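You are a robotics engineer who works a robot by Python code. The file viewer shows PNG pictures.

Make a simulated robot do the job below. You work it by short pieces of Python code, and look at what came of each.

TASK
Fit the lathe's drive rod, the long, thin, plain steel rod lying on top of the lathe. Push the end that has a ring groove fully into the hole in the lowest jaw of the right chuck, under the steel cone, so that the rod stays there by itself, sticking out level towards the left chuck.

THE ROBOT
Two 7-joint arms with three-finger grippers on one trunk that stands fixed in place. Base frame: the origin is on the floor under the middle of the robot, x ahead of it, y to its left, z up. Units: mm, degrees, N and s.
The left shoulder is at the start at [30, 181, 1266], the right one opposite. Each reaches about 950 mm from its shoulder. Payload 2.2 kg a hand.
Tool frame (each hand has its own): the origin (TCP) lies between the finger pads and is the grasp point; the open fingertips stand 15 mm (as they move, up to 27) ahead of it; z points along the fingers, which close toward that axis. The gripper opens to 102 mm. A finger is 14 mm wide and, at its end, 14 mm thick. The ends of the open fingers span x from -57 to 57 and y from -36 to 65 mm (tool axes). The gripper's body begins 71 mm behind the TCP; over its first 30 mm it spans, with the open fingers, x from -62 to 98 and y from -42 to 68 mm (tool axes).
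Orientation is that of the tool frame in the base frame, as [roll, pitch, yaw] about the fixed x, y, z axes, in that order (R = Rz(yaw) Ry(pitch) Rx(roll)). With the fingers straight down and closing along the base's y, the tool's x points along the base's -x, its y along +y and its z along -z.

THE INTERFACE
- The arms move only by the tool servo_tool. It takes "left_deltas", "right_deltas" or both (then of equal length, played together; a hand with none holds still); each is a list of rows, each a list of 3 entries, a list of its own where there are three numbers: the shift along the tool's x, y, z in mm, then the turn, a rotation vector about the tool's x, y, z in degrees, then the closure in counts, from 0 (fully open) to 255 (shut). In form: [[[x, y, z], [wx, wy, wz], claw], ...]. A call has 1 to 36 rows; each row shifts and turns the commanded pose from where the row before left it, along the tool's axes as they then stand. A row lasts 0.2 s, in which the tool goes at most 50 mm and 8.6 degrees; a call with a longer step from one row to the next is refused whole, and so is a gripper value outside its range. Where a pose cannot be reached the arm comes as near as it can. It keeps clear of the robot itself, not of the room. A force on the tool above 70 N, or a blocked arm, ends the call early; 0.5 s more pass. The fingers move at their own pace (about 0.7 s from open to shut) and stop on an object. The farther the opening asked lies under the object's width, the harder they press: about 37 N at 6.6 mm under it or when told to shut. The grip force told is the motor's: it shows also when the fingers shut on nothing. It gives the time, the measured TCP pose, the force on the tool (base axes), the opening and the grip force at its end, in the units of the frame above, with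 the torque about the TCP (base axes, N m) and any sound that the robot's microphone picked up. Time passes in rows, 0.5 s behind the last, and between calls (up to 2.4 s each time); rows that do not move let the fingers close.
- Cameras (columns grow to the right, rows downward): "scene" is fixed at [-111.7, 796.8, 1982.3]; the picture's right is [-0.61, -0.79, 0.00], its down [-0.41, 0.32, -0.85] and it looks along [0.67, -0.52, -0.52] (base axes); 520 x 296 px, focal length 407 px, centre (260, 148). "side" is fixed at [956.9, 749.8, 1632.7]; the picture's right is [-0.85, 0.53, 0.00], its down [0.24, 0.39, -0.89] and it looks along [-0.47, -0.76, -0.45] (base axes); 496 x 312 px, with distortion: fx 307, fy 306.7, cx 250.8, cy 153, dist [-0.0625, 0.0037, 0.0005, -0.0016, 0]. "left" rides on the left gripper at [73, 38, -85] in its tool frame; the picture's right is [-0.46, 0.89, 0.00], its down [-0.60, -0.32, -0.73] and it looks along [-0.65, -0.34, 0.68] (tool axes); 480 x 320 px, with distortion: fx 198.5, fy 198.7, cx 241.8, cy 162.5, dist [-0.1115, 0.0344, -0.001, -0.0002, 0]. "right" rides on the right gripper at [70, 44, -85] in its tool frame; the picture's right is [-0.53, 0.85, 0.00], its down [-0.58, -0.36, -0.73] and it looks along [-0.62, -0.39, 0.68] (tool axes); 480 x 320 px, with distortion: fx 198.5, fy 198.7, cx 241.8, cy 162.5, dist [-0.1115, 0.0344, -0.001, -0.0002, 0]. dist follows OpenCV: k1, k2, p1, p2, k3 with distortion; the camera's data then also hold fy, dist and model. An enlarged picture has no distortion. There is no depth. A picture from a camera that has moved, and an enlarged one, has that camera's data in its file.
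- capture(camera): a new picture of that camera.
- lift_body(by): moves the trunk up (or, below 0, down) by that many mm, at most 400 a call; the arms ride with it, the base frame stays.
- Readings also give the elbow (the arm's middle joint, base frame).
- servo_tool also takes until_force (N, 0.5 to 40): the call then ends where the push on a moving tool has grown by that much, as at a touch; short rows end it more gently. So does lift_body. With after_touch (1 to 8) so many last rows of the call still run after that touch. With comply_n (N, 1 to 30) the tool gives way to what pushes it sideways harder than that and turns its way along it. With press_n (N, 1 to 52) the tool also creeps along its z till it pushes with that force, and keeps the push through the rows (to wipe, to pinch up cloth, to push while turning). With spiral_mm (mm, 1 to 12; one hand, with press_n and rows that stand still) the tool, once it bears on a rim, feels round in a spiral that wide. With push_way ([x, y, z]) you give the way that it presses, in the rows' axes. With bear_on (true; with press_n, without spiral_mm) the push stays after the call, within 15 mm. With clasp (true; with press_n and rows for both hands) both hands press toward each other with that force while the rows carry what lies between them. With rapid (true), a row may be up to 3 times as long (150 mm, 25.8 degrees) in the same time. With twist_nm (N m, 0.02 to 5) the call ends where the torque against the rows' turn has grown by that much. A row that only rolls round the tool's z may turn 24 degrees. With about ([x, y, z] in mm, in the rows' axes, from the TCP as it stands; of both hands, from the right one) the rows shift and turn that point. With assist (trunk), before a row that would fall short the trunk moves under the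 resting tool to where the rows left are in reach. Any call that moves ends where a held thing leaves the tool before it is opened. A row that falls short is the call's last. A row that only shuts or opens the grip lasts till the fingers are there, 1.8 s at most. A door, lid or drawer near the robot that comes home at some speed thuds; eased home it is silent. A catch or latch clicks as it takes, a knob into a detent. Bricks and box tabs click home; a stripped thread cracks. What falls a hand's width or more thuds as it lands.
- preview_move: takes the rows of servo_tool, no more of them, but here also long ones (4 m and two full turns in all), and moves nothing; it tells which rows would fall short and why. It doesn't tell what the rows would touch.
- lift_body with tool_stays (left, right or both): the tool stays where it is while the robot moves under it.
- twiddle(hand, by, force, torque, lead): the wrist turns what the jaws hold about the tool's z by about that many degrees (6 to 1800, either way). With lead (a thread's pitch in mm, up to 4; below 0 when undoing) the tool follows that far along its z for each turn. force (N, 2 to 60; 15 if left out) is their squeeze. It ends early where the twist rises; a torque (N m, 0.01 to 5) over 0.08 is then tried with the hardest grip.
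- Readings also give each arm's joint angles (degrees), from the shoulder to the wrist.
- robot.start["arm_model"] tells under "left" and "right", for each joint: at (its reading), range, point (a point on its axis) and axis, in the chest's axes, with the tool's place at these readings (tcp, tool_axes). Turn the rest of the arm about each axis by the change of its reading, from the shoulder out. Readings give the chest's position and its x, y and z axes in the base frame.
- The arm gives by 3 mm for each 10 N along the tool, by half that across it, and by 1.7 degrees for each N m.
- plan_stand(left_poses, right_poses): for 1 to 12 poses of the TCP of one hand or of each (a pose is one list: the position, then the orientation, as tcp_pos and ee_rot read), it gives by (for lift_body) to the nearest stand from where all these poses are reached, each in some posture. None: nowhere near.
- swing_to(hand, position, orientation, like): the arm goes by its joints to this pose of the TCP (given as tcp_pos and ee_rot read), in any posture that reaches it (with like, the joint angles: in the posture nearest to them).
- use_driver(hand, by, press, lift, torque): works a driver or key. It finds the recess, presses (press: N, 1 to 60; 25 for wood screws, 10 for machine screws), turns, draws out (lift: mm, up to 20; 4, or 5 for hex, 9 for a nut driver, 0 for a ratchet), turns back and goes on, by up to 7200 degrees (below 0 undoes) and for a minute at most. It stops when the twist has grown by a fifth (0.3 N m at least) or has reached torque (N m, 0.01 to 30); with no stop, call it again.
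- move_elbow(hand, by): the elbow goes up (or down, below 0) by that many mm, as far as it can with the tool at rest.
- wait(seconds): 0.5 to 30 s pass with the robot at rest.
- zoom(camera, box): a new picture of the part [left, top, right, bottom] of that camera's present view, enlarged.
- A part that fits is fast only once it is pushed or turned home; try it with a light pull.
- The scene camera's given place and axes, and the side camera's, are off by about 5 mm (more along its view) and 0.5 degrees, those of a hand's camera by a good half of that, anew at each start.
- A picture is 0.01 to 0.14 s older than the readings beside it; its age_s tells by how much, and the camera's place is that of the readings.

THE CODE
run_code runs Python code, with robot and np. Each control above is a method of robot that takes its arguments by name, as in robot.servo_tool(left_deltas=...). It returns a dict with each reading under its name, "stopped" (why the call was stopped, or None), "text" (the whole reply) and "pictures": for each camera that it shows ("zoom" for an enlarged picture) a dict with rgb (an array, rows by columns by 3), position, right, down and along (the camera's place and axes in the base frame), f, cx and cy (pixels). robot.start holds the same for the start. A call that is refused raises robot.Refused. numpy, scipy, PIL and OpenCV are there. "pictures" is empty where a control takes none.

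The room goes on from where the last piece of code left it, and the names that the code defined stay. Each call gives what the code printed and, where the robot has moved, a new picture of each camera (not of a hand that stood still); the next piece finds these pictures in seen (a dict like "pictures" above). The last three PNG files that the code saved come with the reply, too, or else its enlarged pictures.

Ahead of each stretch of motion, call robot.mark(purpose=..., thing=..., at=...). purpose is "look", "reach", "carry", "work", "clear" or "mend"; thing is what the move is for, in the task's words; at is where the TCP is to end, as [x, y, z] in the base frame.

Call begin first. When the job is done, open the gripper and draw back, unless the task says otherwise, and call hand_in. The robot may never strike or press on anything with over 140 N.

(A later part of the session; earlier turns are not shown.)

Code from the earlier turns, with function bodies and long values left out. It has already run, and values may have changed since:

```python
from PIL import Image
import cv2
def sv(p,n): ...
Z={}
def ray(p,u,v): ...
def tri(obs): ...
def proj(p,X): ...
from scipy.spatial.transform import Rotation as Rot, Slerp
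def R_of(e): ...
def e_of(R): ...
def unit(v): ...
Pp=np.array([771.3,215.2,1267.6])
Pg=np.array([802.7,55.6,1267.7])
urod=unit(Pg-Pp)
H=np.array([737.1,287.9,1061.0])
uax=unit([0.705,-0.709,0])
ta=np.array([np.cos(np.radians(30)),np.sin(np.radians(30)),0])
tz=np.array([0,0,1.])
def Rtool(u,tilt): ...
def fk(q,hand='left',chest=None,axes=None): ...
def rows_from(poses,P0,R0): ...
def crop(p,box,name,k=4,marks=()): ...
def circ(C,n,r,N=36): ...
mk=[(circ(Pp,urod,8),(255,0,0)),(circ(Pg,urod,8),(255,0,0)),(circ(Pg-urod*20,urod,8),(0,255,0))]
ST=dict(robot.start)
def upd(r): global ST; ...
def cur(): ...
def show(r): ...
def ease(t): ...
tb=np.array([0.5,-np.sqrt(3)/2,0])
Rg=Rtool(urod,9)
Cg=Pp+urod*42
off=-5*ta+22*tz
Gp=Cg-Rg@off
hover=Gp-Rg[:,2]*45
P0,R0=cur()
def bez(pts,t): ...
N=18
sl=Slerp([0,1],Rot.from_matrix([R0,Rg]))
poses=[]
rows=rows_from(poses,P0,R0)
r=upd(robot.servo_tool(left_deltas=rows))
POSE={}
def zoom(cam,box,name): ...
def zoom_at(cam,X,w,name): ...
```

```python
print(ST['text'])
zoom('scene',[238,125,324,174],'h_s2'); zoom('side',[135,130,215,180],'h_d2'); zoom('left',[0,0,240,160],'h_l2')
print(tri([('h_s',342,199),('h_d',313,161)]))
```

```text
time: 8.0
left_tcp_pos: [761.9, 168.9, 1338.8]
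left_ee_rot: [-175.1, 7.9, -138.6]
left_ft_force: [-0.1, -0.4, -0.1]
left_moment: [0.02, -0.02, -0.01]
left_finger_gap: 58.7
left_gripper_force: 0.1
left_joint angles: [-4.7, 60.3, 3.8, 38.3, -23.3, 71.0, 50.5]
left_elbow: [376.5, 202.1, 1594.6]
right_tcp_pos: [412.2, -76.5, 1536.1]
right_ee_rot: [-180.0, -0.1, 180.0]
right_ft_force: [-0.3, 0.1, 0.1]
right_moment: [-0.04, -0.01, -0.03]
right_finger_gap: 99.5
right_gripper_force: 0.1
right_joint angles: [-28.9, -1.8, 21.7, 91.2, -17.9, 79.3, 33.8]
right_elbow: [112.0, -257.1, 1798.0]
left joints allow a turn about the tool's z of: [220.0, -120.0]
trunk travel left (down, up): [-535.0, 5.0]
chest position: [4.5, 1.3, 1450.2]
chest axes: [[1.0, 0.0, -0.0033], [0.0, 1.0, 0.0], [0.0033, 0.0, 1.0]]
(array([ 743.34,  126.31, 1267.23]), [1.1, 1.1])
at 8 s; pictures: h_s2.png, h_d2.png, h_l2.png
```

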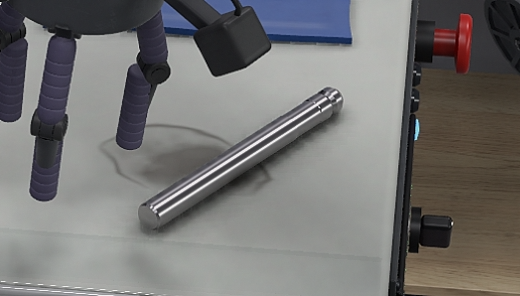

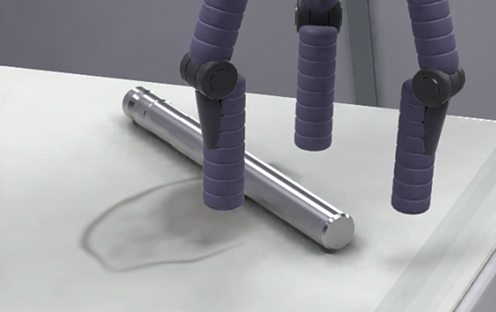

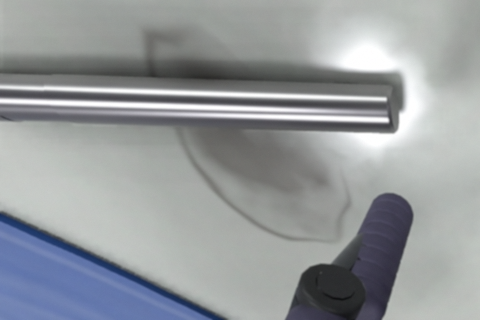

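```python
Pp2,e=tri([('h_s2',148,216),('h_d2',339,233)]); print(Pp2,e)
Pg2,e=tri([('h_s2',334,98),('h_d2',136,101)]); print(Pg2,e,np.linalg.norm(Pg2-Pp2))
u2=unit((Pg2-Pp2)*[1,1,0]); print(u2,np.degrees(np.arctan2(u2[1],u2[0])))
print(tri([('h_s2',148,216),('h_d2',339,233),('h_l2',394,109)]))
def fingers(P,R,gap,zt):
    r=gap/2+7; out=[]
    for a in (90,210,330):
        c=np.array([r*np.cos(np.radians(a)),r*np.sin(np.radians(a)),zt])
        out+=circ(P+R@c,R[:,2],5.2,24)+circ(P+R@(c-[0,0,1.8]),R[:,2],7,24)
    return out
P,R=POSE['h']
mk=[(fingers(P,R,58.7,25),(255,0,0)),(circ(Pp2+u2,u2,8)+circ(Pg2-u2*20,u2,7.6)+circ(Pp2+u2*60,u2,8),(0,255,0))]
crop('h_s',[160,40,520,230],'c1',3,mk); crop('h_d2',[100,60,450,270],'c2',3,mk); crop('h_left',[0,20,340,200],'c3',3,mk)
```

```text
[ 743.81  126.46 1267.6 ] [1.2, 1.2]
[ 776.14  -33.99 1267.41] [1.0, 1.0] 163.6804290091256
[ 0.2  -0.98 -0.  ] -78.61065104203132
(array([ 743.53,  128.1 , 1268.26]), [1.9, 1.0, 1.3])
Traceback (most recent call last):
  File "code13", line 13, in <module>
    crop('h_s',[160,40,520,230],'c1',3,mk); crop('h_d2',[100,60,450,270],'c2',3,mk); crop('h_left',[0,20,340,200],'c3',3,mk)
                                                                                     ~~~~^^^^^^^^^^^^^^^^^^^^^^^^^^^^^^^^^^^
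  File "code9", line 2, in crop
    if isinstance(p,str): p=Z[p]
                            ~^^^
KeyError: 'h_left'
at 8 s; pictures: c1.png, c2.png
```

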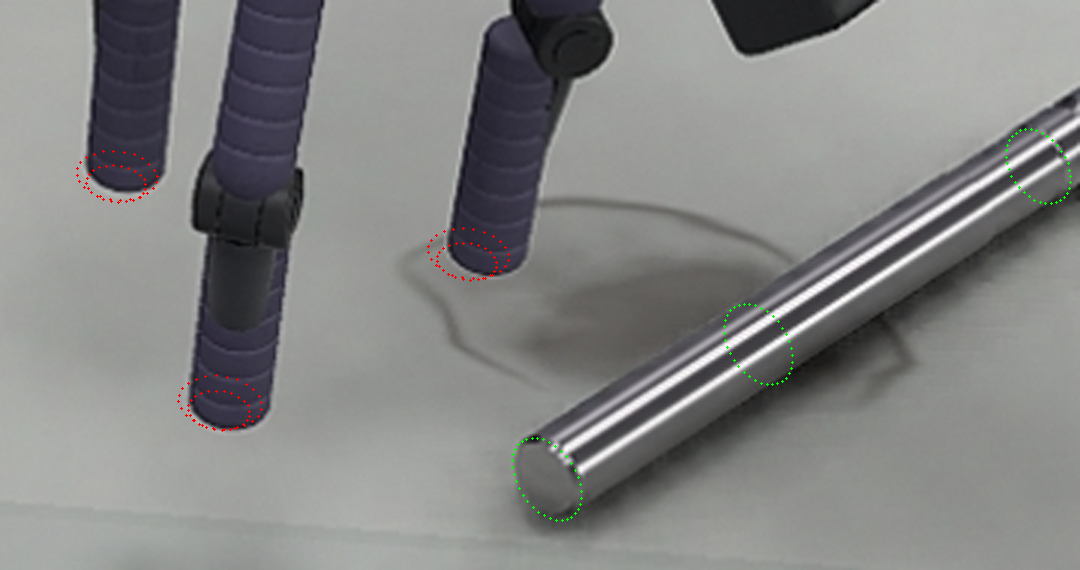

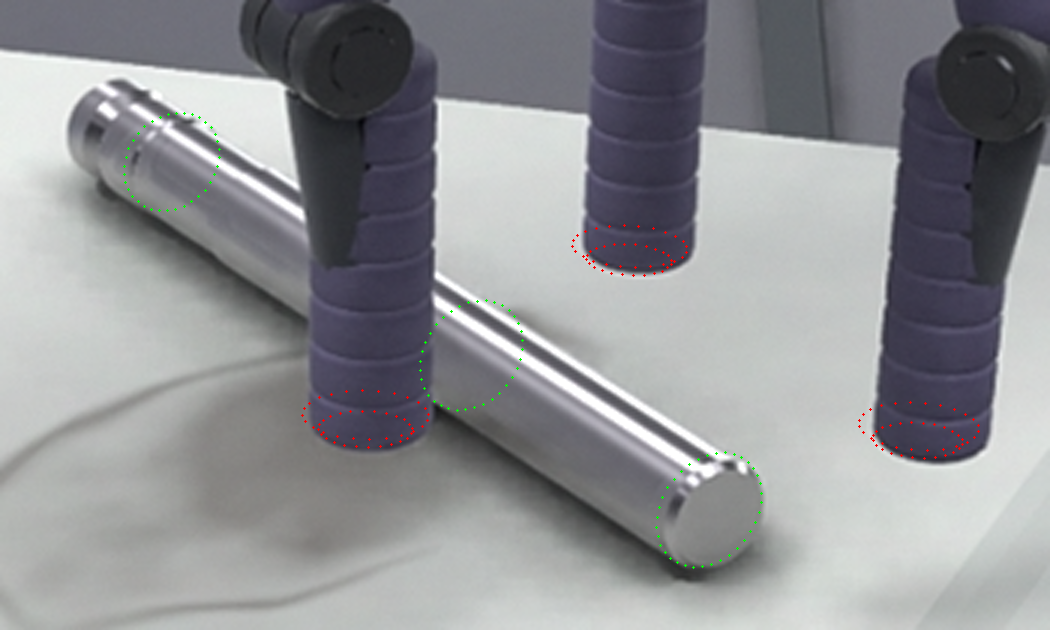

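```python
Z['h_left']=robot.capture(camera='left')['pictures']['left']
zoom_at('side',Pp2,30,'t1'); zoom_at('side',Pg2,30,'t2')
crop('h_left',[0,20,340,200],'c3',3,mk)
corr=np.array([1.8,1.2,0])
Rg=Rtool(u2,5); Cg=Pp2+corr+u2*42
Gp=Cg-Rg@(-5*ta+21*tz)
pre=Gp+[0,0,6]
P0,R0=cur(); N=10
sl=Slerp([0,1],Rot.from_matrix([R0,Rg])); poses=[]
for i in range(1,N+1):
    t=ease(i/N)
    poses.append((bez([P0,pre+[0,0,48],pre+[0,0,40],pre+[0,0,25],pre],t),sl(min(1,t*1.4)).as_matrix(),105))
    print(poses[-1][0]-Gp)
rows=rows_from(poses,P0,R0)
print(max(np.linalg.norm(x[0]) for x in rows),robot.preview_move(left_deltas=rows)['text'])
```

```text
[13.09 74.76 51.03]
[ 9.45 53.98 51.37]
[ 5.54 31.64 50.55]
[ 2.59 14.77 47.59]
[ 0.92  5.23 42.04]
[ 0.23  1.29 34.18]
[ 0.03  0.18 24.91]
[ 0.    0.01 15.76]
[0.   0.   8.75]
[0. 0. 6.]
22.693127616253705 every row is in reach
at 8 s; pictures: scene, side, t1.png, t2.png, c3.png
```

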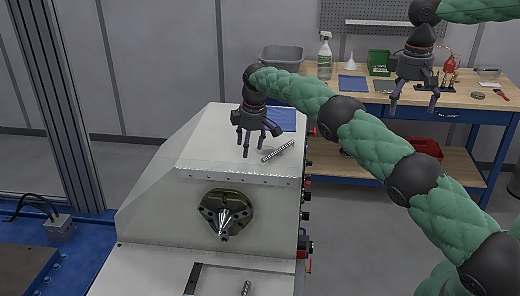

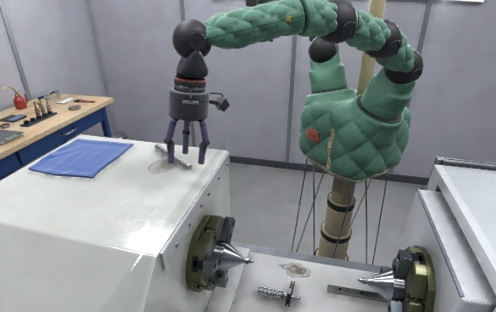

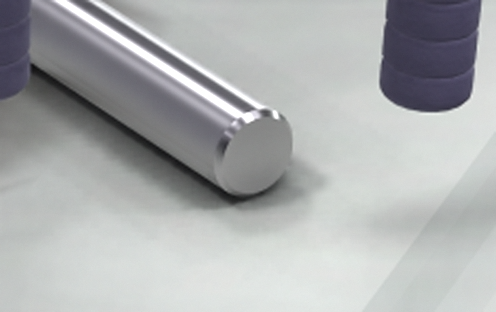

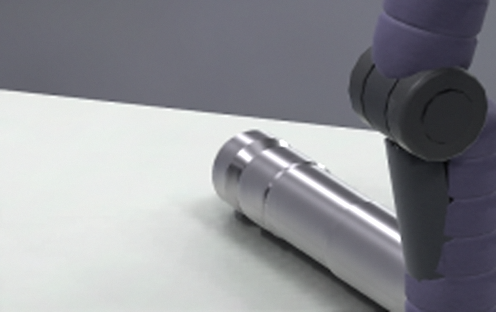

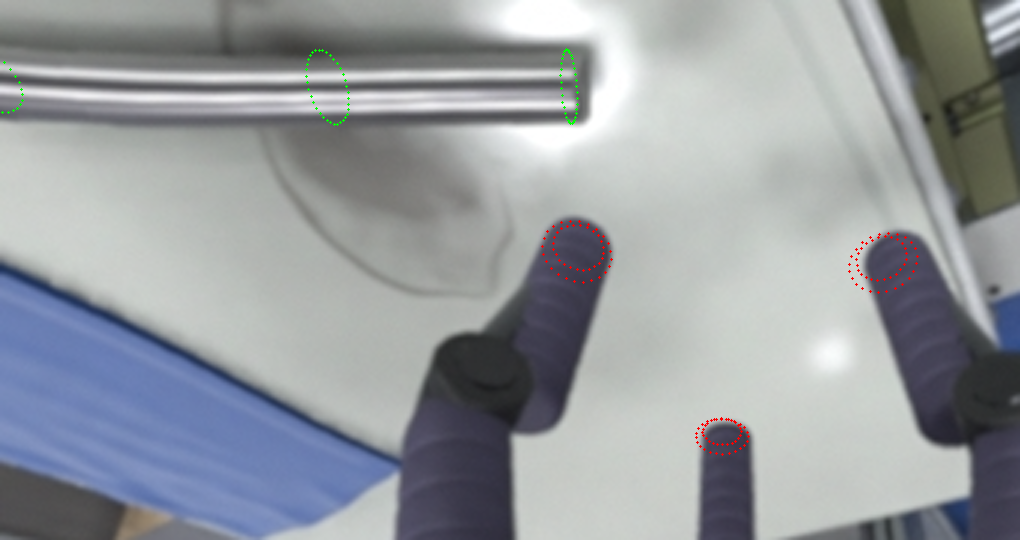

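```python
robot.mark(purpose='reach',thing='drive rod',at=[float(x) for x in Gp])
r=upd(robot.servo_tool(left_deltas=rows)); show(r); print(pre,e_of(Rg))
POSE['p']=cur()
zoom_at('scene',Cg+[0,-25,10],70,'p_s'); zoom_at('side',Cg+[0,-20,10],70,'p_d'); zoom('left',[40,40,340,240],'p_l');
```

```text
{'stopped': None, 'time': 10.4, 'left_tcp_pos': [748.2, 84.8, 1293.3], 'left_ee_rot': [-177.6, 4.2, -138.4], 'left_ft_force': [0.5, 0.5, -0.4], 'left_moment': [0.0, -0.02, -0.02], 'left_finger_gap': 58.7, 'left_gripper_force': 0.1, 'left_joint angles': [-9.8, 67.0, 4.3, 35.3, -22.6, 73.1, 56.9], 'left_elbow': [388.5, 156.8, 1564.4], "left joints allow a turn about the tool's z of": [220.0, -110.0], 'chest position': [4.9, 0.8, 1450.2]}
[ 747.23   85.14 1294.09] [-177.5     4.33 -138.52]
at 10 s; pictures: scene, left, side, p_s.png, p_d.png, p_l.png
```

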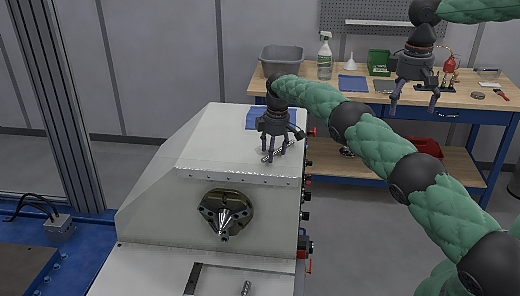

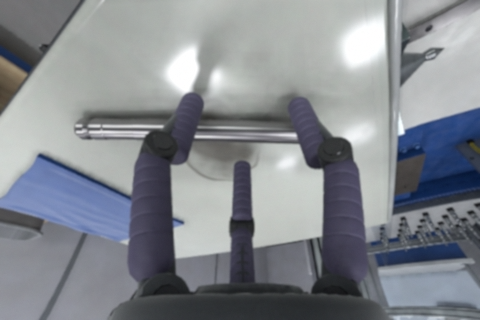

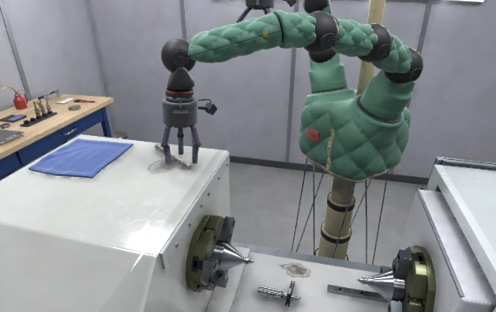

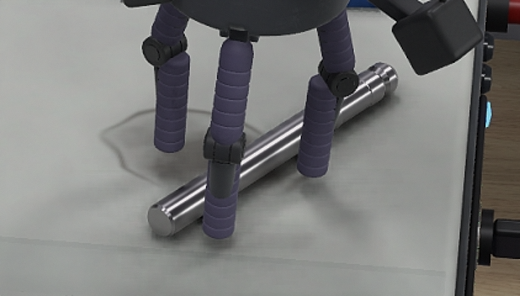

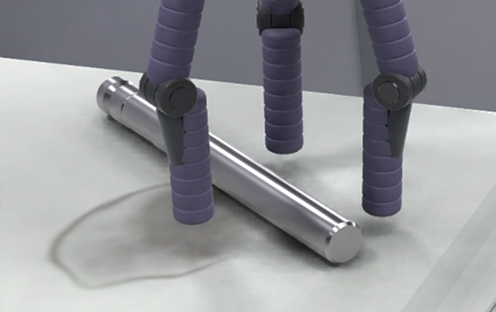

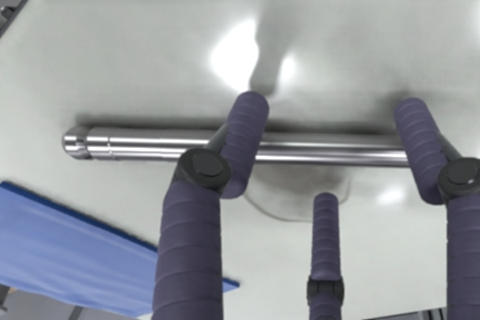

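```python
P0,R0=cur()
poses=[(P0+np.array([-0.12*i,0,-1.1*i]),R0,150) for i in range(1,9)]
r=upd(robot.servo_tool(left_deltas=rows_from(poses,P0,R0),until_force=2.5)); show(r)
P0,R0=cur(); fz=r['left_ft_force'][2]
if r['stopped'] and P0[2]<1291:
    up=max(0,fz)*0.3+0.4
    poses=[(P0+[0,0,up],R0,c) for c in (170,190,215,255,255)]
    r=upd(robot.servo_tool(left_deltas=rows_from(poses,P0,R0))); show(r)
POSE['g']=cur()
zoom_at('scene',Cg+[0,-25,10],70,'g_s'); zoom_at('side',Cg+[0,-20,10],70,'g_d'); zoom('left',[40,40,340,240],'g_l');
```

```text
{'stopped': "stopped in row 8 (left hand): the force on the tool changed by as much as was asked; the commanded pose now lies on the row's line, as far along as the tool got", 'time': 12.5, 'left_tcp_pos': [748.1, 84.8, 1287.8], 'left_ee_rot': [-177.5, 4.2, -138.4], 'left_ft_force': [0.8, 0.6, 0.9], 'left_moment': [-0.02, 0.04, 0.0], 'left_finger_gap': 39.9, 'left_gripper_force': 0.1, 'left_joint angles': [-9.6, 67.2, 4.5, 35.3, -22.6, 72.7, 57.0], 'left_elbow': [388.6, 154.2, 1562.0], "left joints allow a turn about the tool's z of": [220.0, -110.0], 'chest position': [4.6, 0.8, 1450.2]}
{'stopped': None, 'time': 14.5, 'left_tcp_pos': [746.9, 84.0, 1288.0], 'left_ee_rot': [-177.6, 4.6, -138.5], 'left_ft_force': [-0.1, 0.4, -0.4], 'left_mean force': [0.2, 0.11, 0.13], 'left_moment': [0.14, 0.03, -0.02], 'left_finger_gap': 21.9, 'left_gripper_force': 35.0, 'left_joint angles': [-9.7, 66.3, 5.1, 36.2, -23.1, 72.0, 57.4], 'left_elbow': [384.8, 158.9, 1565.0], "left joints allow a turn about the tool's z of": [230.0, -110.0], 'chest position': [4.8, 0.8, 1450.1]}
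at 15 s; pictures: scene, left, side, g_s.png, g_d.png, g_l.png
```

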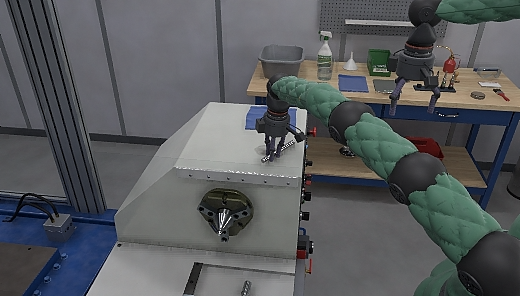

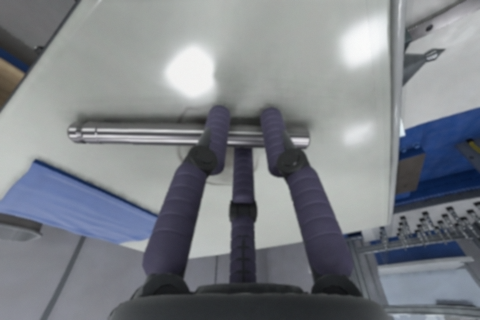

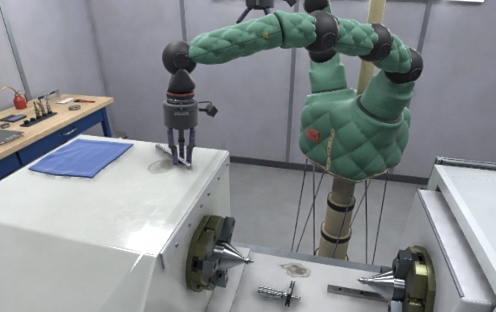

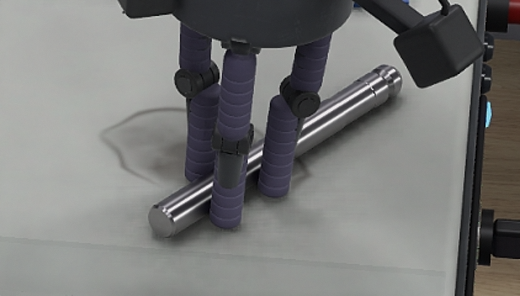

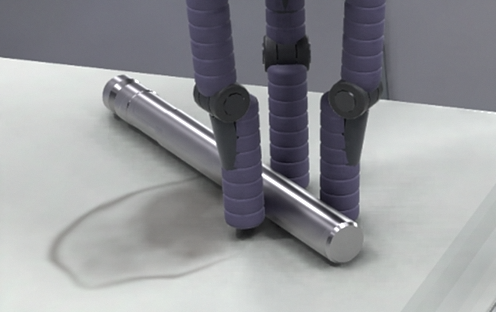

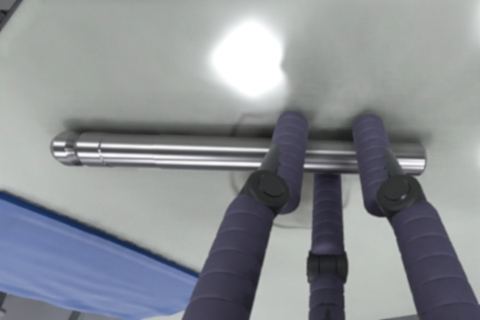

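```python
es=-uax; en=-np.cross([0,0,1],uax); ez=np.array([0,0,1.])
def L2B(s,n,z): return H+es*s+en*n+ez*z
def B2L(X): d=np.array(X)-H; return np.array([d@es,d@en,d@ez])
cg=-5*ta+20.5*tz
P0,R0=cur(); print(B2L(P0+R0@cg))
Ri=Rtool(uax,50)
Ppre=L2B(138,0,0)-Ri@cg
print(Ppre,robot.preview_move(left_deltas=rows_from([(P0+[-15,10,45],R0,255),(L2B(120,80,260),Rtool(uax,25),255),(L2B(150,55,30)-Ri@cg,Ri,255),(Ppre,Ri,255),(Ppre+uax*45,Ri,255)],P0,R0))['text'])
robot.mark(purpose='carry',thing='drive rod',at=[float(x) for x in Ppre])
poses=[(bez([P0,P0+[0,0,22],P0+es*20+[0,0,42]],ease(i/6)),R0,255) for i in range(1,7)]
r=upd(robot.servo_tool(left_deltas=rows_from(poses,P0,R0))); show(r)
POSE['u']=cur(); P,R=cur(); C=P+R@(cg+tb*35)
zoom_at('scene',C,70,'u_s'); zoom_at('side',C,70,'u_d'); zoom('left',[40,40,340,240],'u_l');
```

```text
[-155.19  131.08  207.04]
[ 626.38  372.42 1070.35] every row is in reach
{'stopped': None, 'time': 16.3, 'left_tcp_pos': [733.1, 98.6, 1330.2], 'left_ee_rot': [-177.7, 4.1, -138.5], 'left_ft_force': [-1.0, -0.1, -2.4], 'left_moment': [0.04, 0.0, -0.02], 'left_finger_gap': 21.9, 'left_gripper_force': 34.7, 'left_joint angles': [-10.0, 59.6, 6.1, 40.9, -22.5, 73.4, 57.0], 'left_elbow': [371.3, 171.8, 1603.1], "left joints allow a turn about the tool's z of": [230.0, -110.0], 'chest position': [5.1, 0.3, 1448.6]}
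at 16 s; pictures: scene, left, side, u_s.png, u_d.png, u_l.png
```

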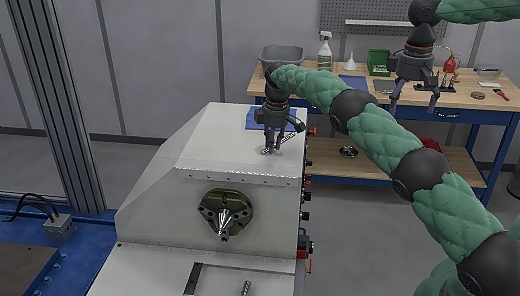

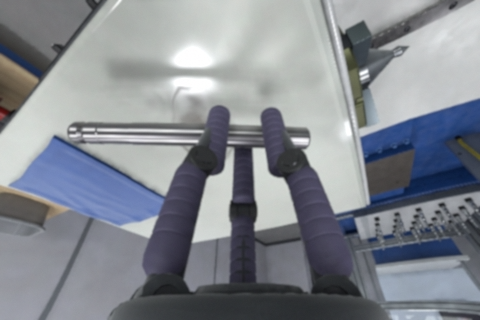

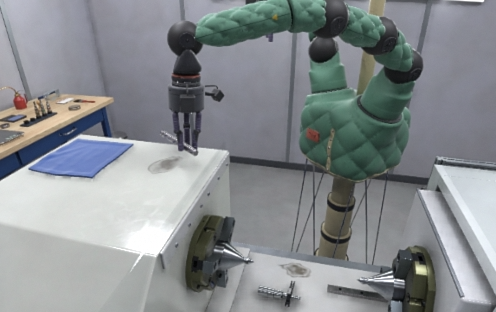

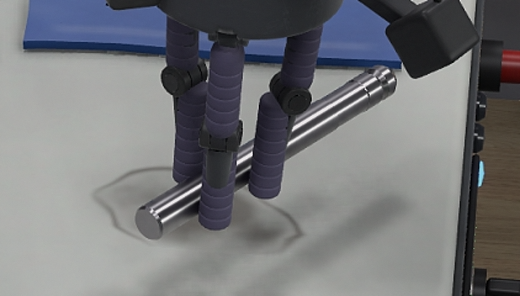

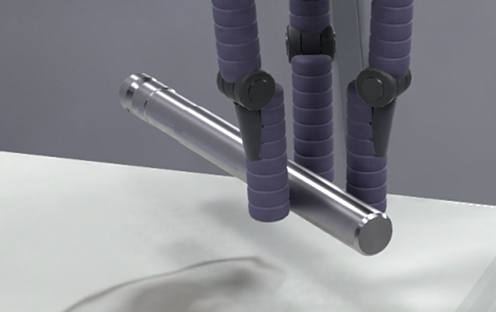

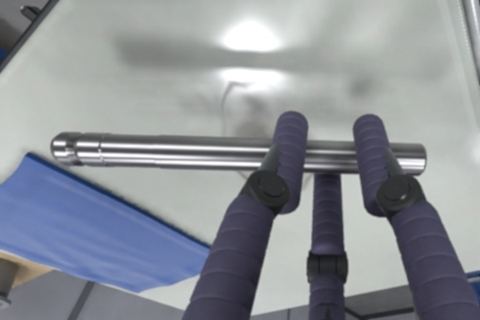

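```python
P,R=POSE['u']
a,e1=tri([('u_s',147.5,223),('u_d',375.5,237)]); b,e2=tri([('u_s',385,78),('u_d',134.5,90)])
print(e1,e2,np.linalg.norm(b-a))
Tab=np.c_[ta,tb,tz]
print(Tab.T@R.T@(a+corr-P),Tab.T@R.T@(b+corr-P))
zoom('scene',[170,150,310,230],'e_s'); zoom('side',[120,145,320,275],'e_d')
crop('e_s',[0,30,520,160],'c1',3); crop('e_d',[80,0,280,312],'c2',3)
zoom('left',[330,10,450,110],'u_l2');
```

```text
[1.6, 1.6] [1.1, 1.1] 163.75679147085785
[ -5.21 -42.32  22.48] [ -3.57 121.42  21.08]
at 16 s; pictures: c1.png, c2.png, u_l2.png
```

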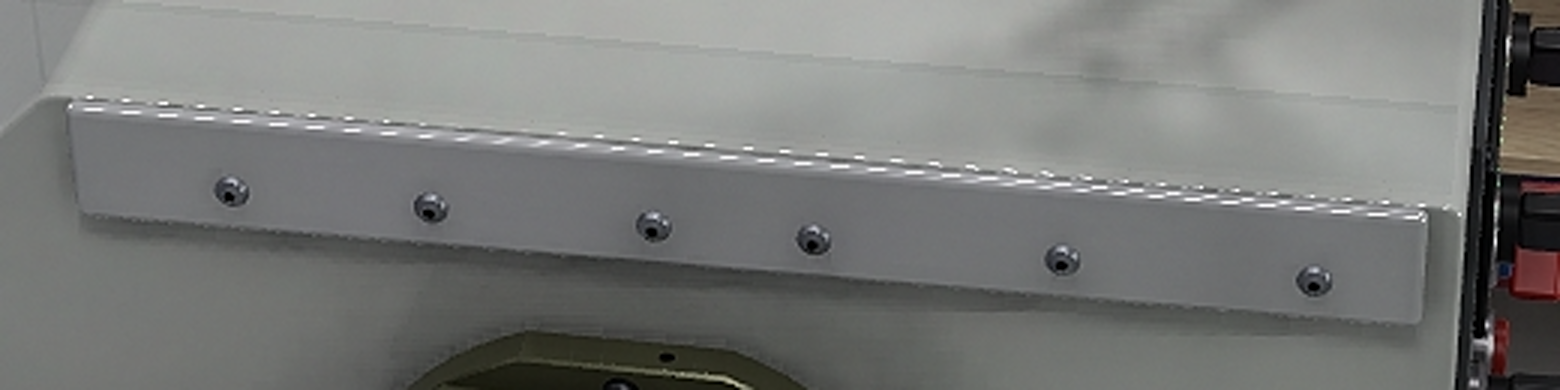

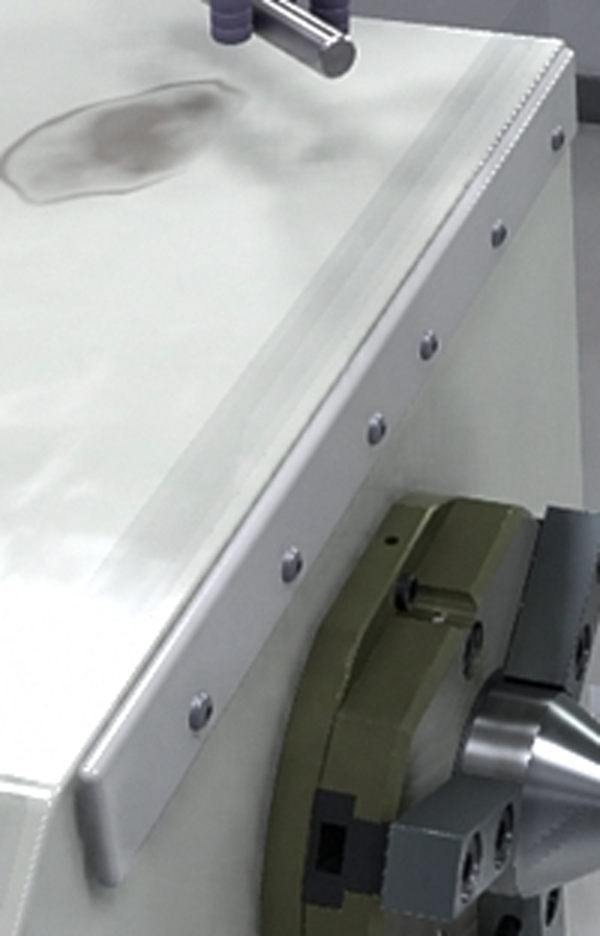

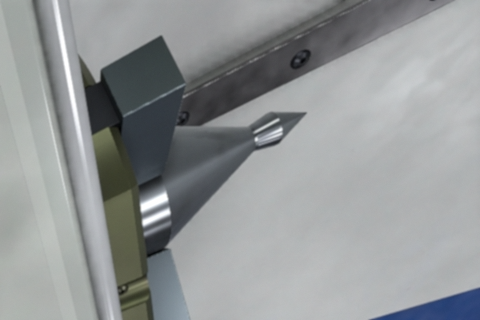

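```python
sp=[(230,196),(429,212),(652,230),(813,243),(1061,265),(1313,285)]
dp=[(206,712),(296,566),(380,430),(432,347),(502,235),(561,139)]
scr=[]
for (u,v),(x,y) in zip(sp,dp):
    X,e=tri([('e_s',u/3,v/3+30),('e_d',x/3+80,y/3)]); scr.append(X); print(X,e,B2L(X))
scr=np.array(scr); d=np.linalg.svd(scr-scr.mean(0))[2][0]; print(d,np.degrees(np.arctan2(d[1],d[0])))
print('tip',tri([('s_jaw',175,206),('d_chuck',358,184),('u_l2',306,112)]))
```

```text
[ 851.17  330.45 1237.84] [0.6, 0.6] [ -50.26 -110.89  176.84]
[ 810.69  289.38 1237.23] [0.6, 0.6] [-50.84 -53.22 176.23]
[ 765.62  243.85 1236.65] [0.6, 0.6] [-51.35  10.83 175.65]
[ 733.4   211.3  1236.08] [0.7, 0.7] [-51.71  56.63 175.08]
[ 683.57  161.91 1235.6 ] [0.4, 0.4] [-51.6 126.8 174.6]
[ 633.85  112.17 1235.49] [0.2, 0.2] [-51.81 197.12 174.49]
[-0.71 -0.71 -0.01] -134.88756115485592
tip (array([ 689.29,  336.01, 1109.74]), [1.2, 1.8, 1.1])
at 16 s; pictures: none, as the robot has not moved
```

```python
uax=unit([1,-1,0]); es=-uax; en=-np.cross([0,0,1],uax)
cg=-4.7*ta+21*tz
tipT=cg+tb*121; endT=cg-tb*42
Ri=Rtool(uax,50)
P0,R0=cur(); c0=B2L(P0+R0@cg)
ctrl=[c0,[20,115,275],[165,95,290],[170,85,150],[160,75,-25],[141,0,-2]]
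# arc-length parametrisation
ts=np.linspace(0,1,400); pts=np.array([bez(ctrl,t) for t in ts]); Ls=np.r_[0,np.cumsum(np.linalg.norm(np.diff(pts,axis=0),axis=1))]
N=26; sl=Slerp([0,1],Rot.from_matrix([R0,Ri])); poses=[]
for i in range(1,N+1):
    f=ease(i/N); t=np.interp(f*Ls[-1],Ls,ts); R=sl(min(1,f*1.12)).as_matrix(); c=L2B(*bez(ctrl,t)); P=c-R@cg
    poses.append((P,R,255)); print(i,B2L(c),B2L(P+R@tipT),B2L(P+R@np.array([73,38,-85])))
rows=rows_from(poses,P0,R0)
print(max(np.linalg.norm(x[0]) for x in rows),max(np.linalg.norm(x[1]) for x in rows),robot.preview_move(left_deltas=rows)['text'])
```

```text
1 [-132.3   131.1   249.04] [-233.28  197.75  248.77] [-82.77 213.05 347.2 ]
2 [-125.78  130.4   250.14] [-227.28  196.26  249.49] [-76.57 213.79 347.25]
3 [-115.34  129.28  251.85] [-217.65  193.85  250.61] [-66.68 214.92 347.25]
4 [-101.32  127.74  254.04] [-204.71  190.56  252.05] [-53.46 216.36 347.09]
5 [-84.07 125.79 256.5 ] [-188.75  186.42  253.66] [-37.28 217.99 346.58]
6 [-63.91 123.46 258.93] [-170.04  181.46  255.18] [-18.49 219.67 345.43]
7 [-41.19 120.73 260.89] [-148.88  175.7   256.25] [  2.55 221.28 343.24]
8 [-16.26 117.6  261.8 ] [-125.58  169.17  256.33] [ 25.45 222.65 339.44]
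9 [ 10.45 114.05 260.81] [-100.52  161.9   254.63] [ 49.76 223.65 333.24]
10 [ 38.27 110.07 256.76] [-74.31 153.9  250.03] [ 74.83 224.13 323.52]
11 [ 66.11 105.65 248.2 ] [-48.01 145.25 241.11] [ 99.59 223.96 308.9 ]
12 [ 92.17 100.87 233.77] [-23.38 136.06 226.56] [122.25 223.12 288.12]
13 [114.23  95.87 213.3 ] [ -2.6  126.55 206.2 ] [140.64 221.66 261.09]
14 [130.97  90.8  188.27] [ 13.02 116.94 181.52] [153.5  219.67 229.39]
15 [142.56  85.66 160.86] [ 23.67 107.3  154.7 ] [161.04 217.1  195.31]
16 [149.96  80.32 132.82] [ 30.31  97.57 127.47] [164.32 213.81 160.72]
17 [154.19  74.57 105.33] [ 33.98  87.61 100.95] [164.44 209.61 126.88]
18 [156.06  68.21  79.2 ] [35.44 77.28 75.93] [162.28 204.31  94.73]
19 [156.14  60.96  55.13] [35.28 66.38 53.05] [158.5  197.71  65.05]
20 [154.84  52.54  33.81] [33.86 54.66 32.95] [153.62 189.58  38.64]
21 [152.47  42.6   16.15] [31.47 42.6  16.15] [148.88 179.67  17.7 ]
22 [149.3   30.97   3.51] [28.3  30.97  3.51] [145.71 168.04   5.06]
23 [145.92  18.7   -2.74] [24.92 18.7  -2.74] [142.33 155.77  -1.18]
24 [143.19   8.5   -3.64] [22.19  8.5  -3.64] [139.6  145.57  -2.09]
25 [141.55   2.15  -2.6 ] [20.55  2.15 -2.6 ] [137.96 139.22  -1.05]
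26 [141.  -0.  -2.] [20.  0. -2.] [137.41 137.07  -0.45]
30.88259485457181 3.6011699638056323 every row is in reach
at 16 s; pictures: scene, side
```

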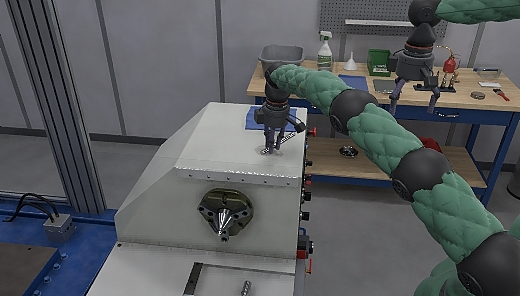

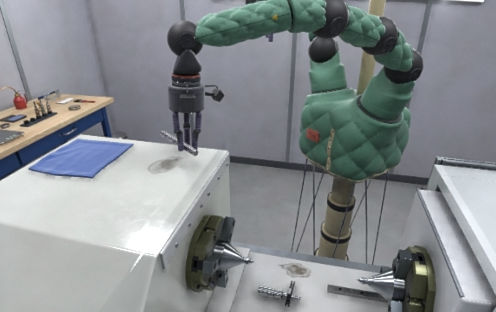

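```python
robot.mark(purpose='carry',thing='drive rod',at=[float(x) for x in poses[-1][0]])
r=upd(robot.servo_tool(left_deltas=rows)); show(r); print(poses[-1][0],e_of(Ri))
POSE['i']=cur(); P,R=cur(); print(B2L(P+R@tipT),B2L(P+R@endT))
zoom_at('scene',L2B(50,0,0),80,'i_s'); zoom_at('side',L2B(80,0,0),100,'i_d'); zoom_at('left',L2B(20,0,0),110,'i_l');
```

```text
{'stopped': None, 'time': 22.0, 'left_tcp_pos': [623.9, 376.3, 1068.0], 'left_ee_rot': [-149.4, 41.6, -93.5], 'left_ft_force': [-0.2, -0.8, -2.6], 'left_moment': [0.06, 0.09, -0.01], 'left_finger_gap': 21.9, 'left_gripper_force': 35.1, 'left_joint angles': [17.4, 32.5, 69.7, 46.3, -127.7, 42.0, 167.3], 'left_elbow': [292.7, 286.9, 1498.9], "left joints allow a turn about the tool's z of": [350.0, -20.0], 'chest position': [3.9, 0.3, 1449.2]}
[ 623.89  374.09 1068.9 ] [-149.21   41.56  -93.07]
[21.48 -0.92 -3.2 ] [184.47  -1.78  -2.82]
at 22 s; pictures: scene, left, side, i_s.png, i_d.png, i_l.png
```

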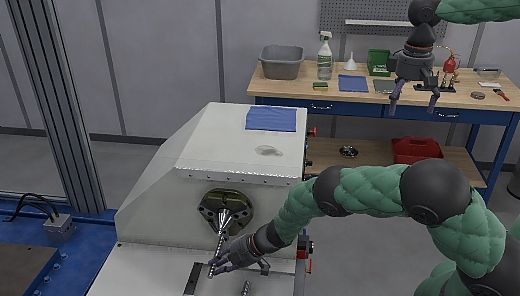

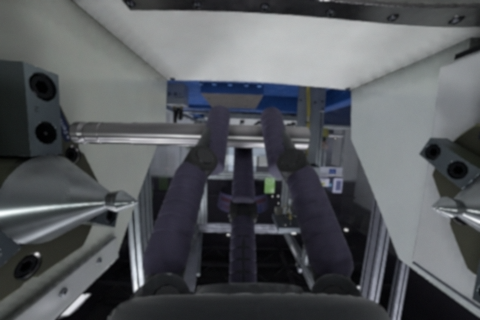

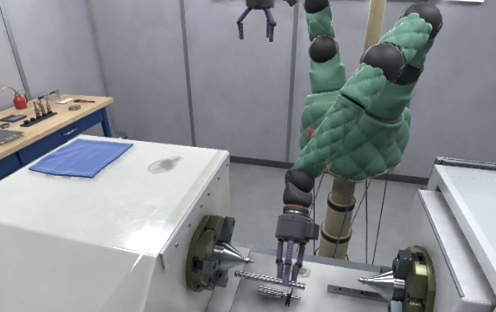

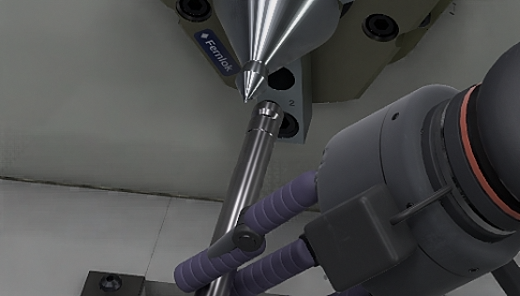

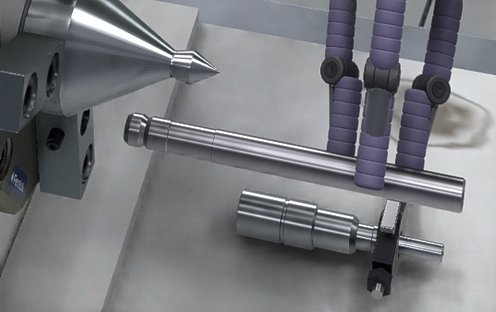

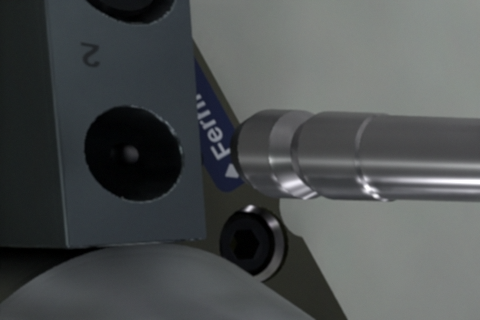

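```python
zoom_at('scene',L2B(22,0,0),45,'j_s'); zoom_at('side',L2B(22,0,-5),40,'j_d'); zoom('left',[20,60,330,266],'j_l')
P,R=cur()
def rodmarks(tip,u):
    return circ(tip,u,5.5)+circ(tip-u*3,u,7.4)+circ(tip-u*20,u,7.6)+circ(tip-u*45,u,8)+circ(tip-u*90,u,8)+circ(tip-u*162,u,8)
mk=[(circ(H,uax,8),(255,0,0)),(rodmarks(P+R@tipT,R@tb),(0,255,0))]
crop('j_s',[160,20,360,296],'c1',4,mk); crop('j_d',[80,60,496,270],'c2',3,mk); crop('i_l',[50,60,480,250],'c3',3,mk)
```

```text
at 22 s; pictures: c1.png, c2.png, c3.png
```

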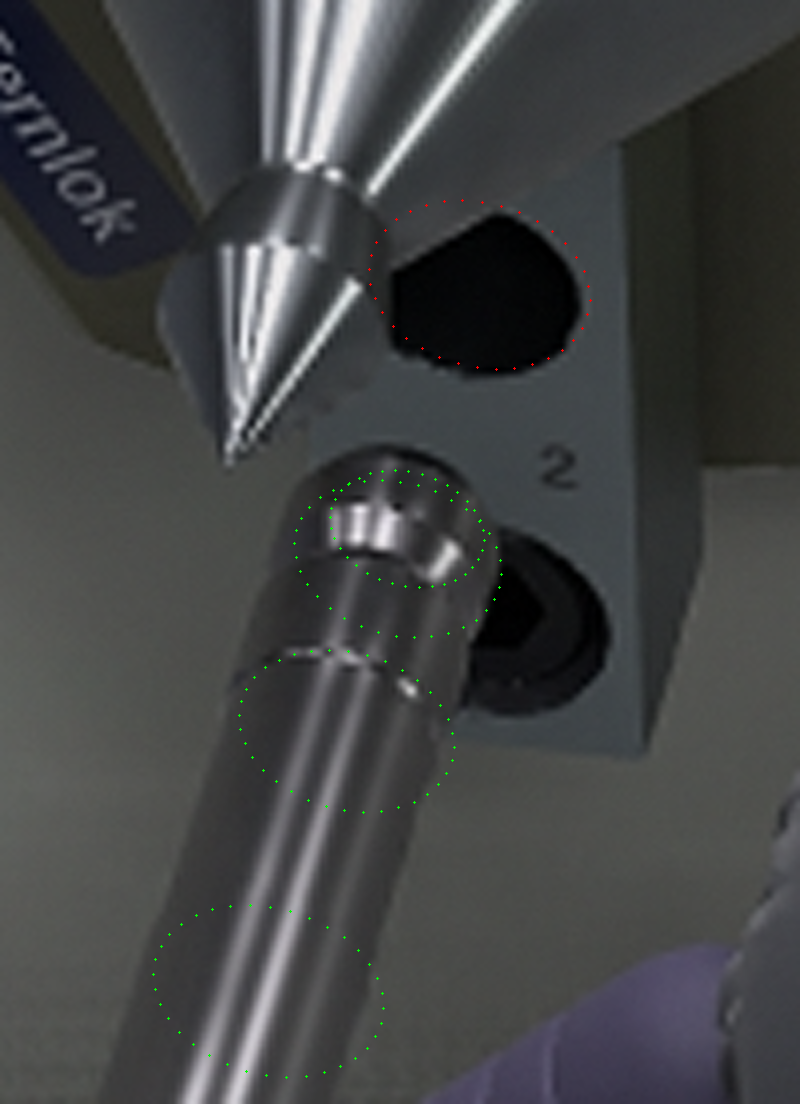

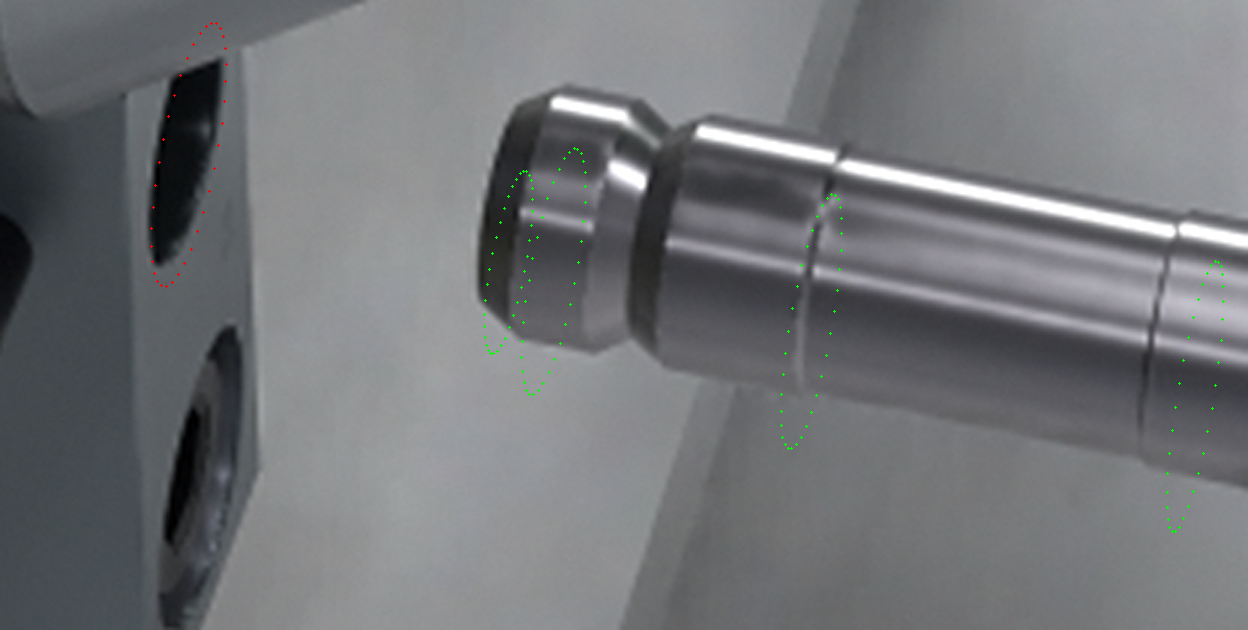

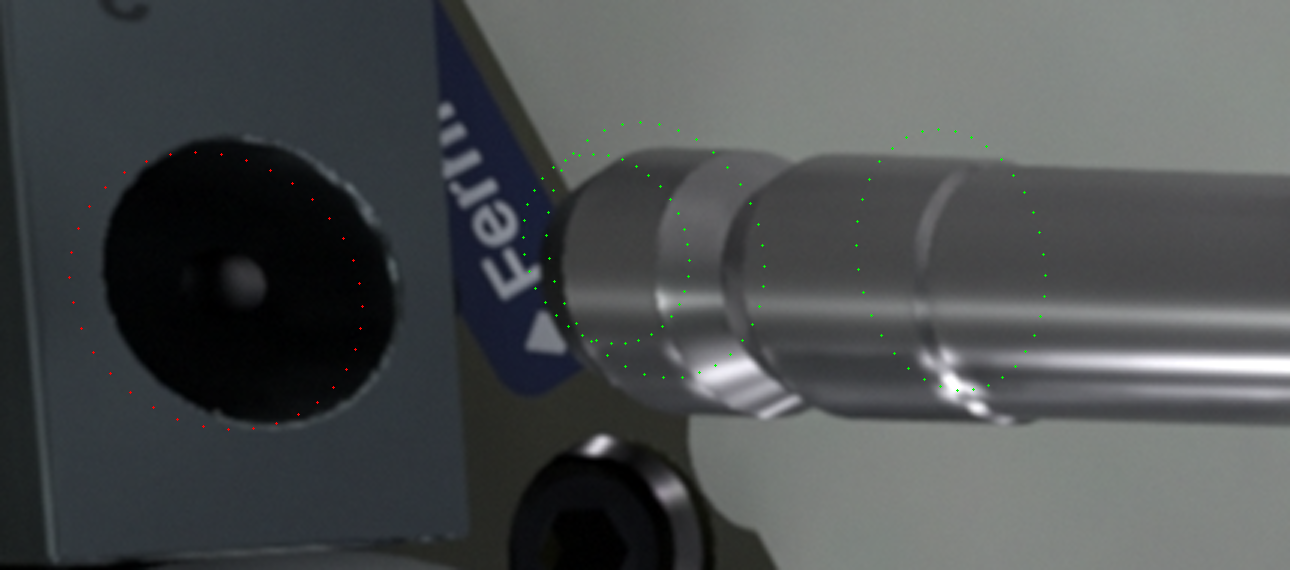

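```python
def hit(p,u,v,n,X0):
    o,d=ray(Z[p],u,v); return o+d*((np.array(X0)-o)@n)/(d@n)
print('setscrew',B2L(hit('d_jaw',226,168,ez,H)),'ball',B2L(hit('i_l',130-12,154+3,en,H-7*en)))
print('jaw back',B2L(hit('d_jaw',206,243,en,H-12*en)),B2L(hit('d_jaw',270,254,en,H-12*en)))
zoom('scene',[170,222,300,296],'k_s')
P,R=cur()
mk=[(rodmarks(P+R@tipT,R@tb),(0,255,0))]
crop('k_s',[100,20,300,250],'c1',5,mk); crop('i_d',[100,90,496,230],'c2',4,mk); crop('j_l',[0,60,480,180],'c3',3,mk)
```

```text
setscrew [-10.97 -17.09   0.  ] ball [-8.42 -7.    0.02]
jaw back [-21.29 -12.   -41.82] [ -0.24 -12.   -40.93]
at 22 s; pictures: c1.png, c2.png, c3.png
```

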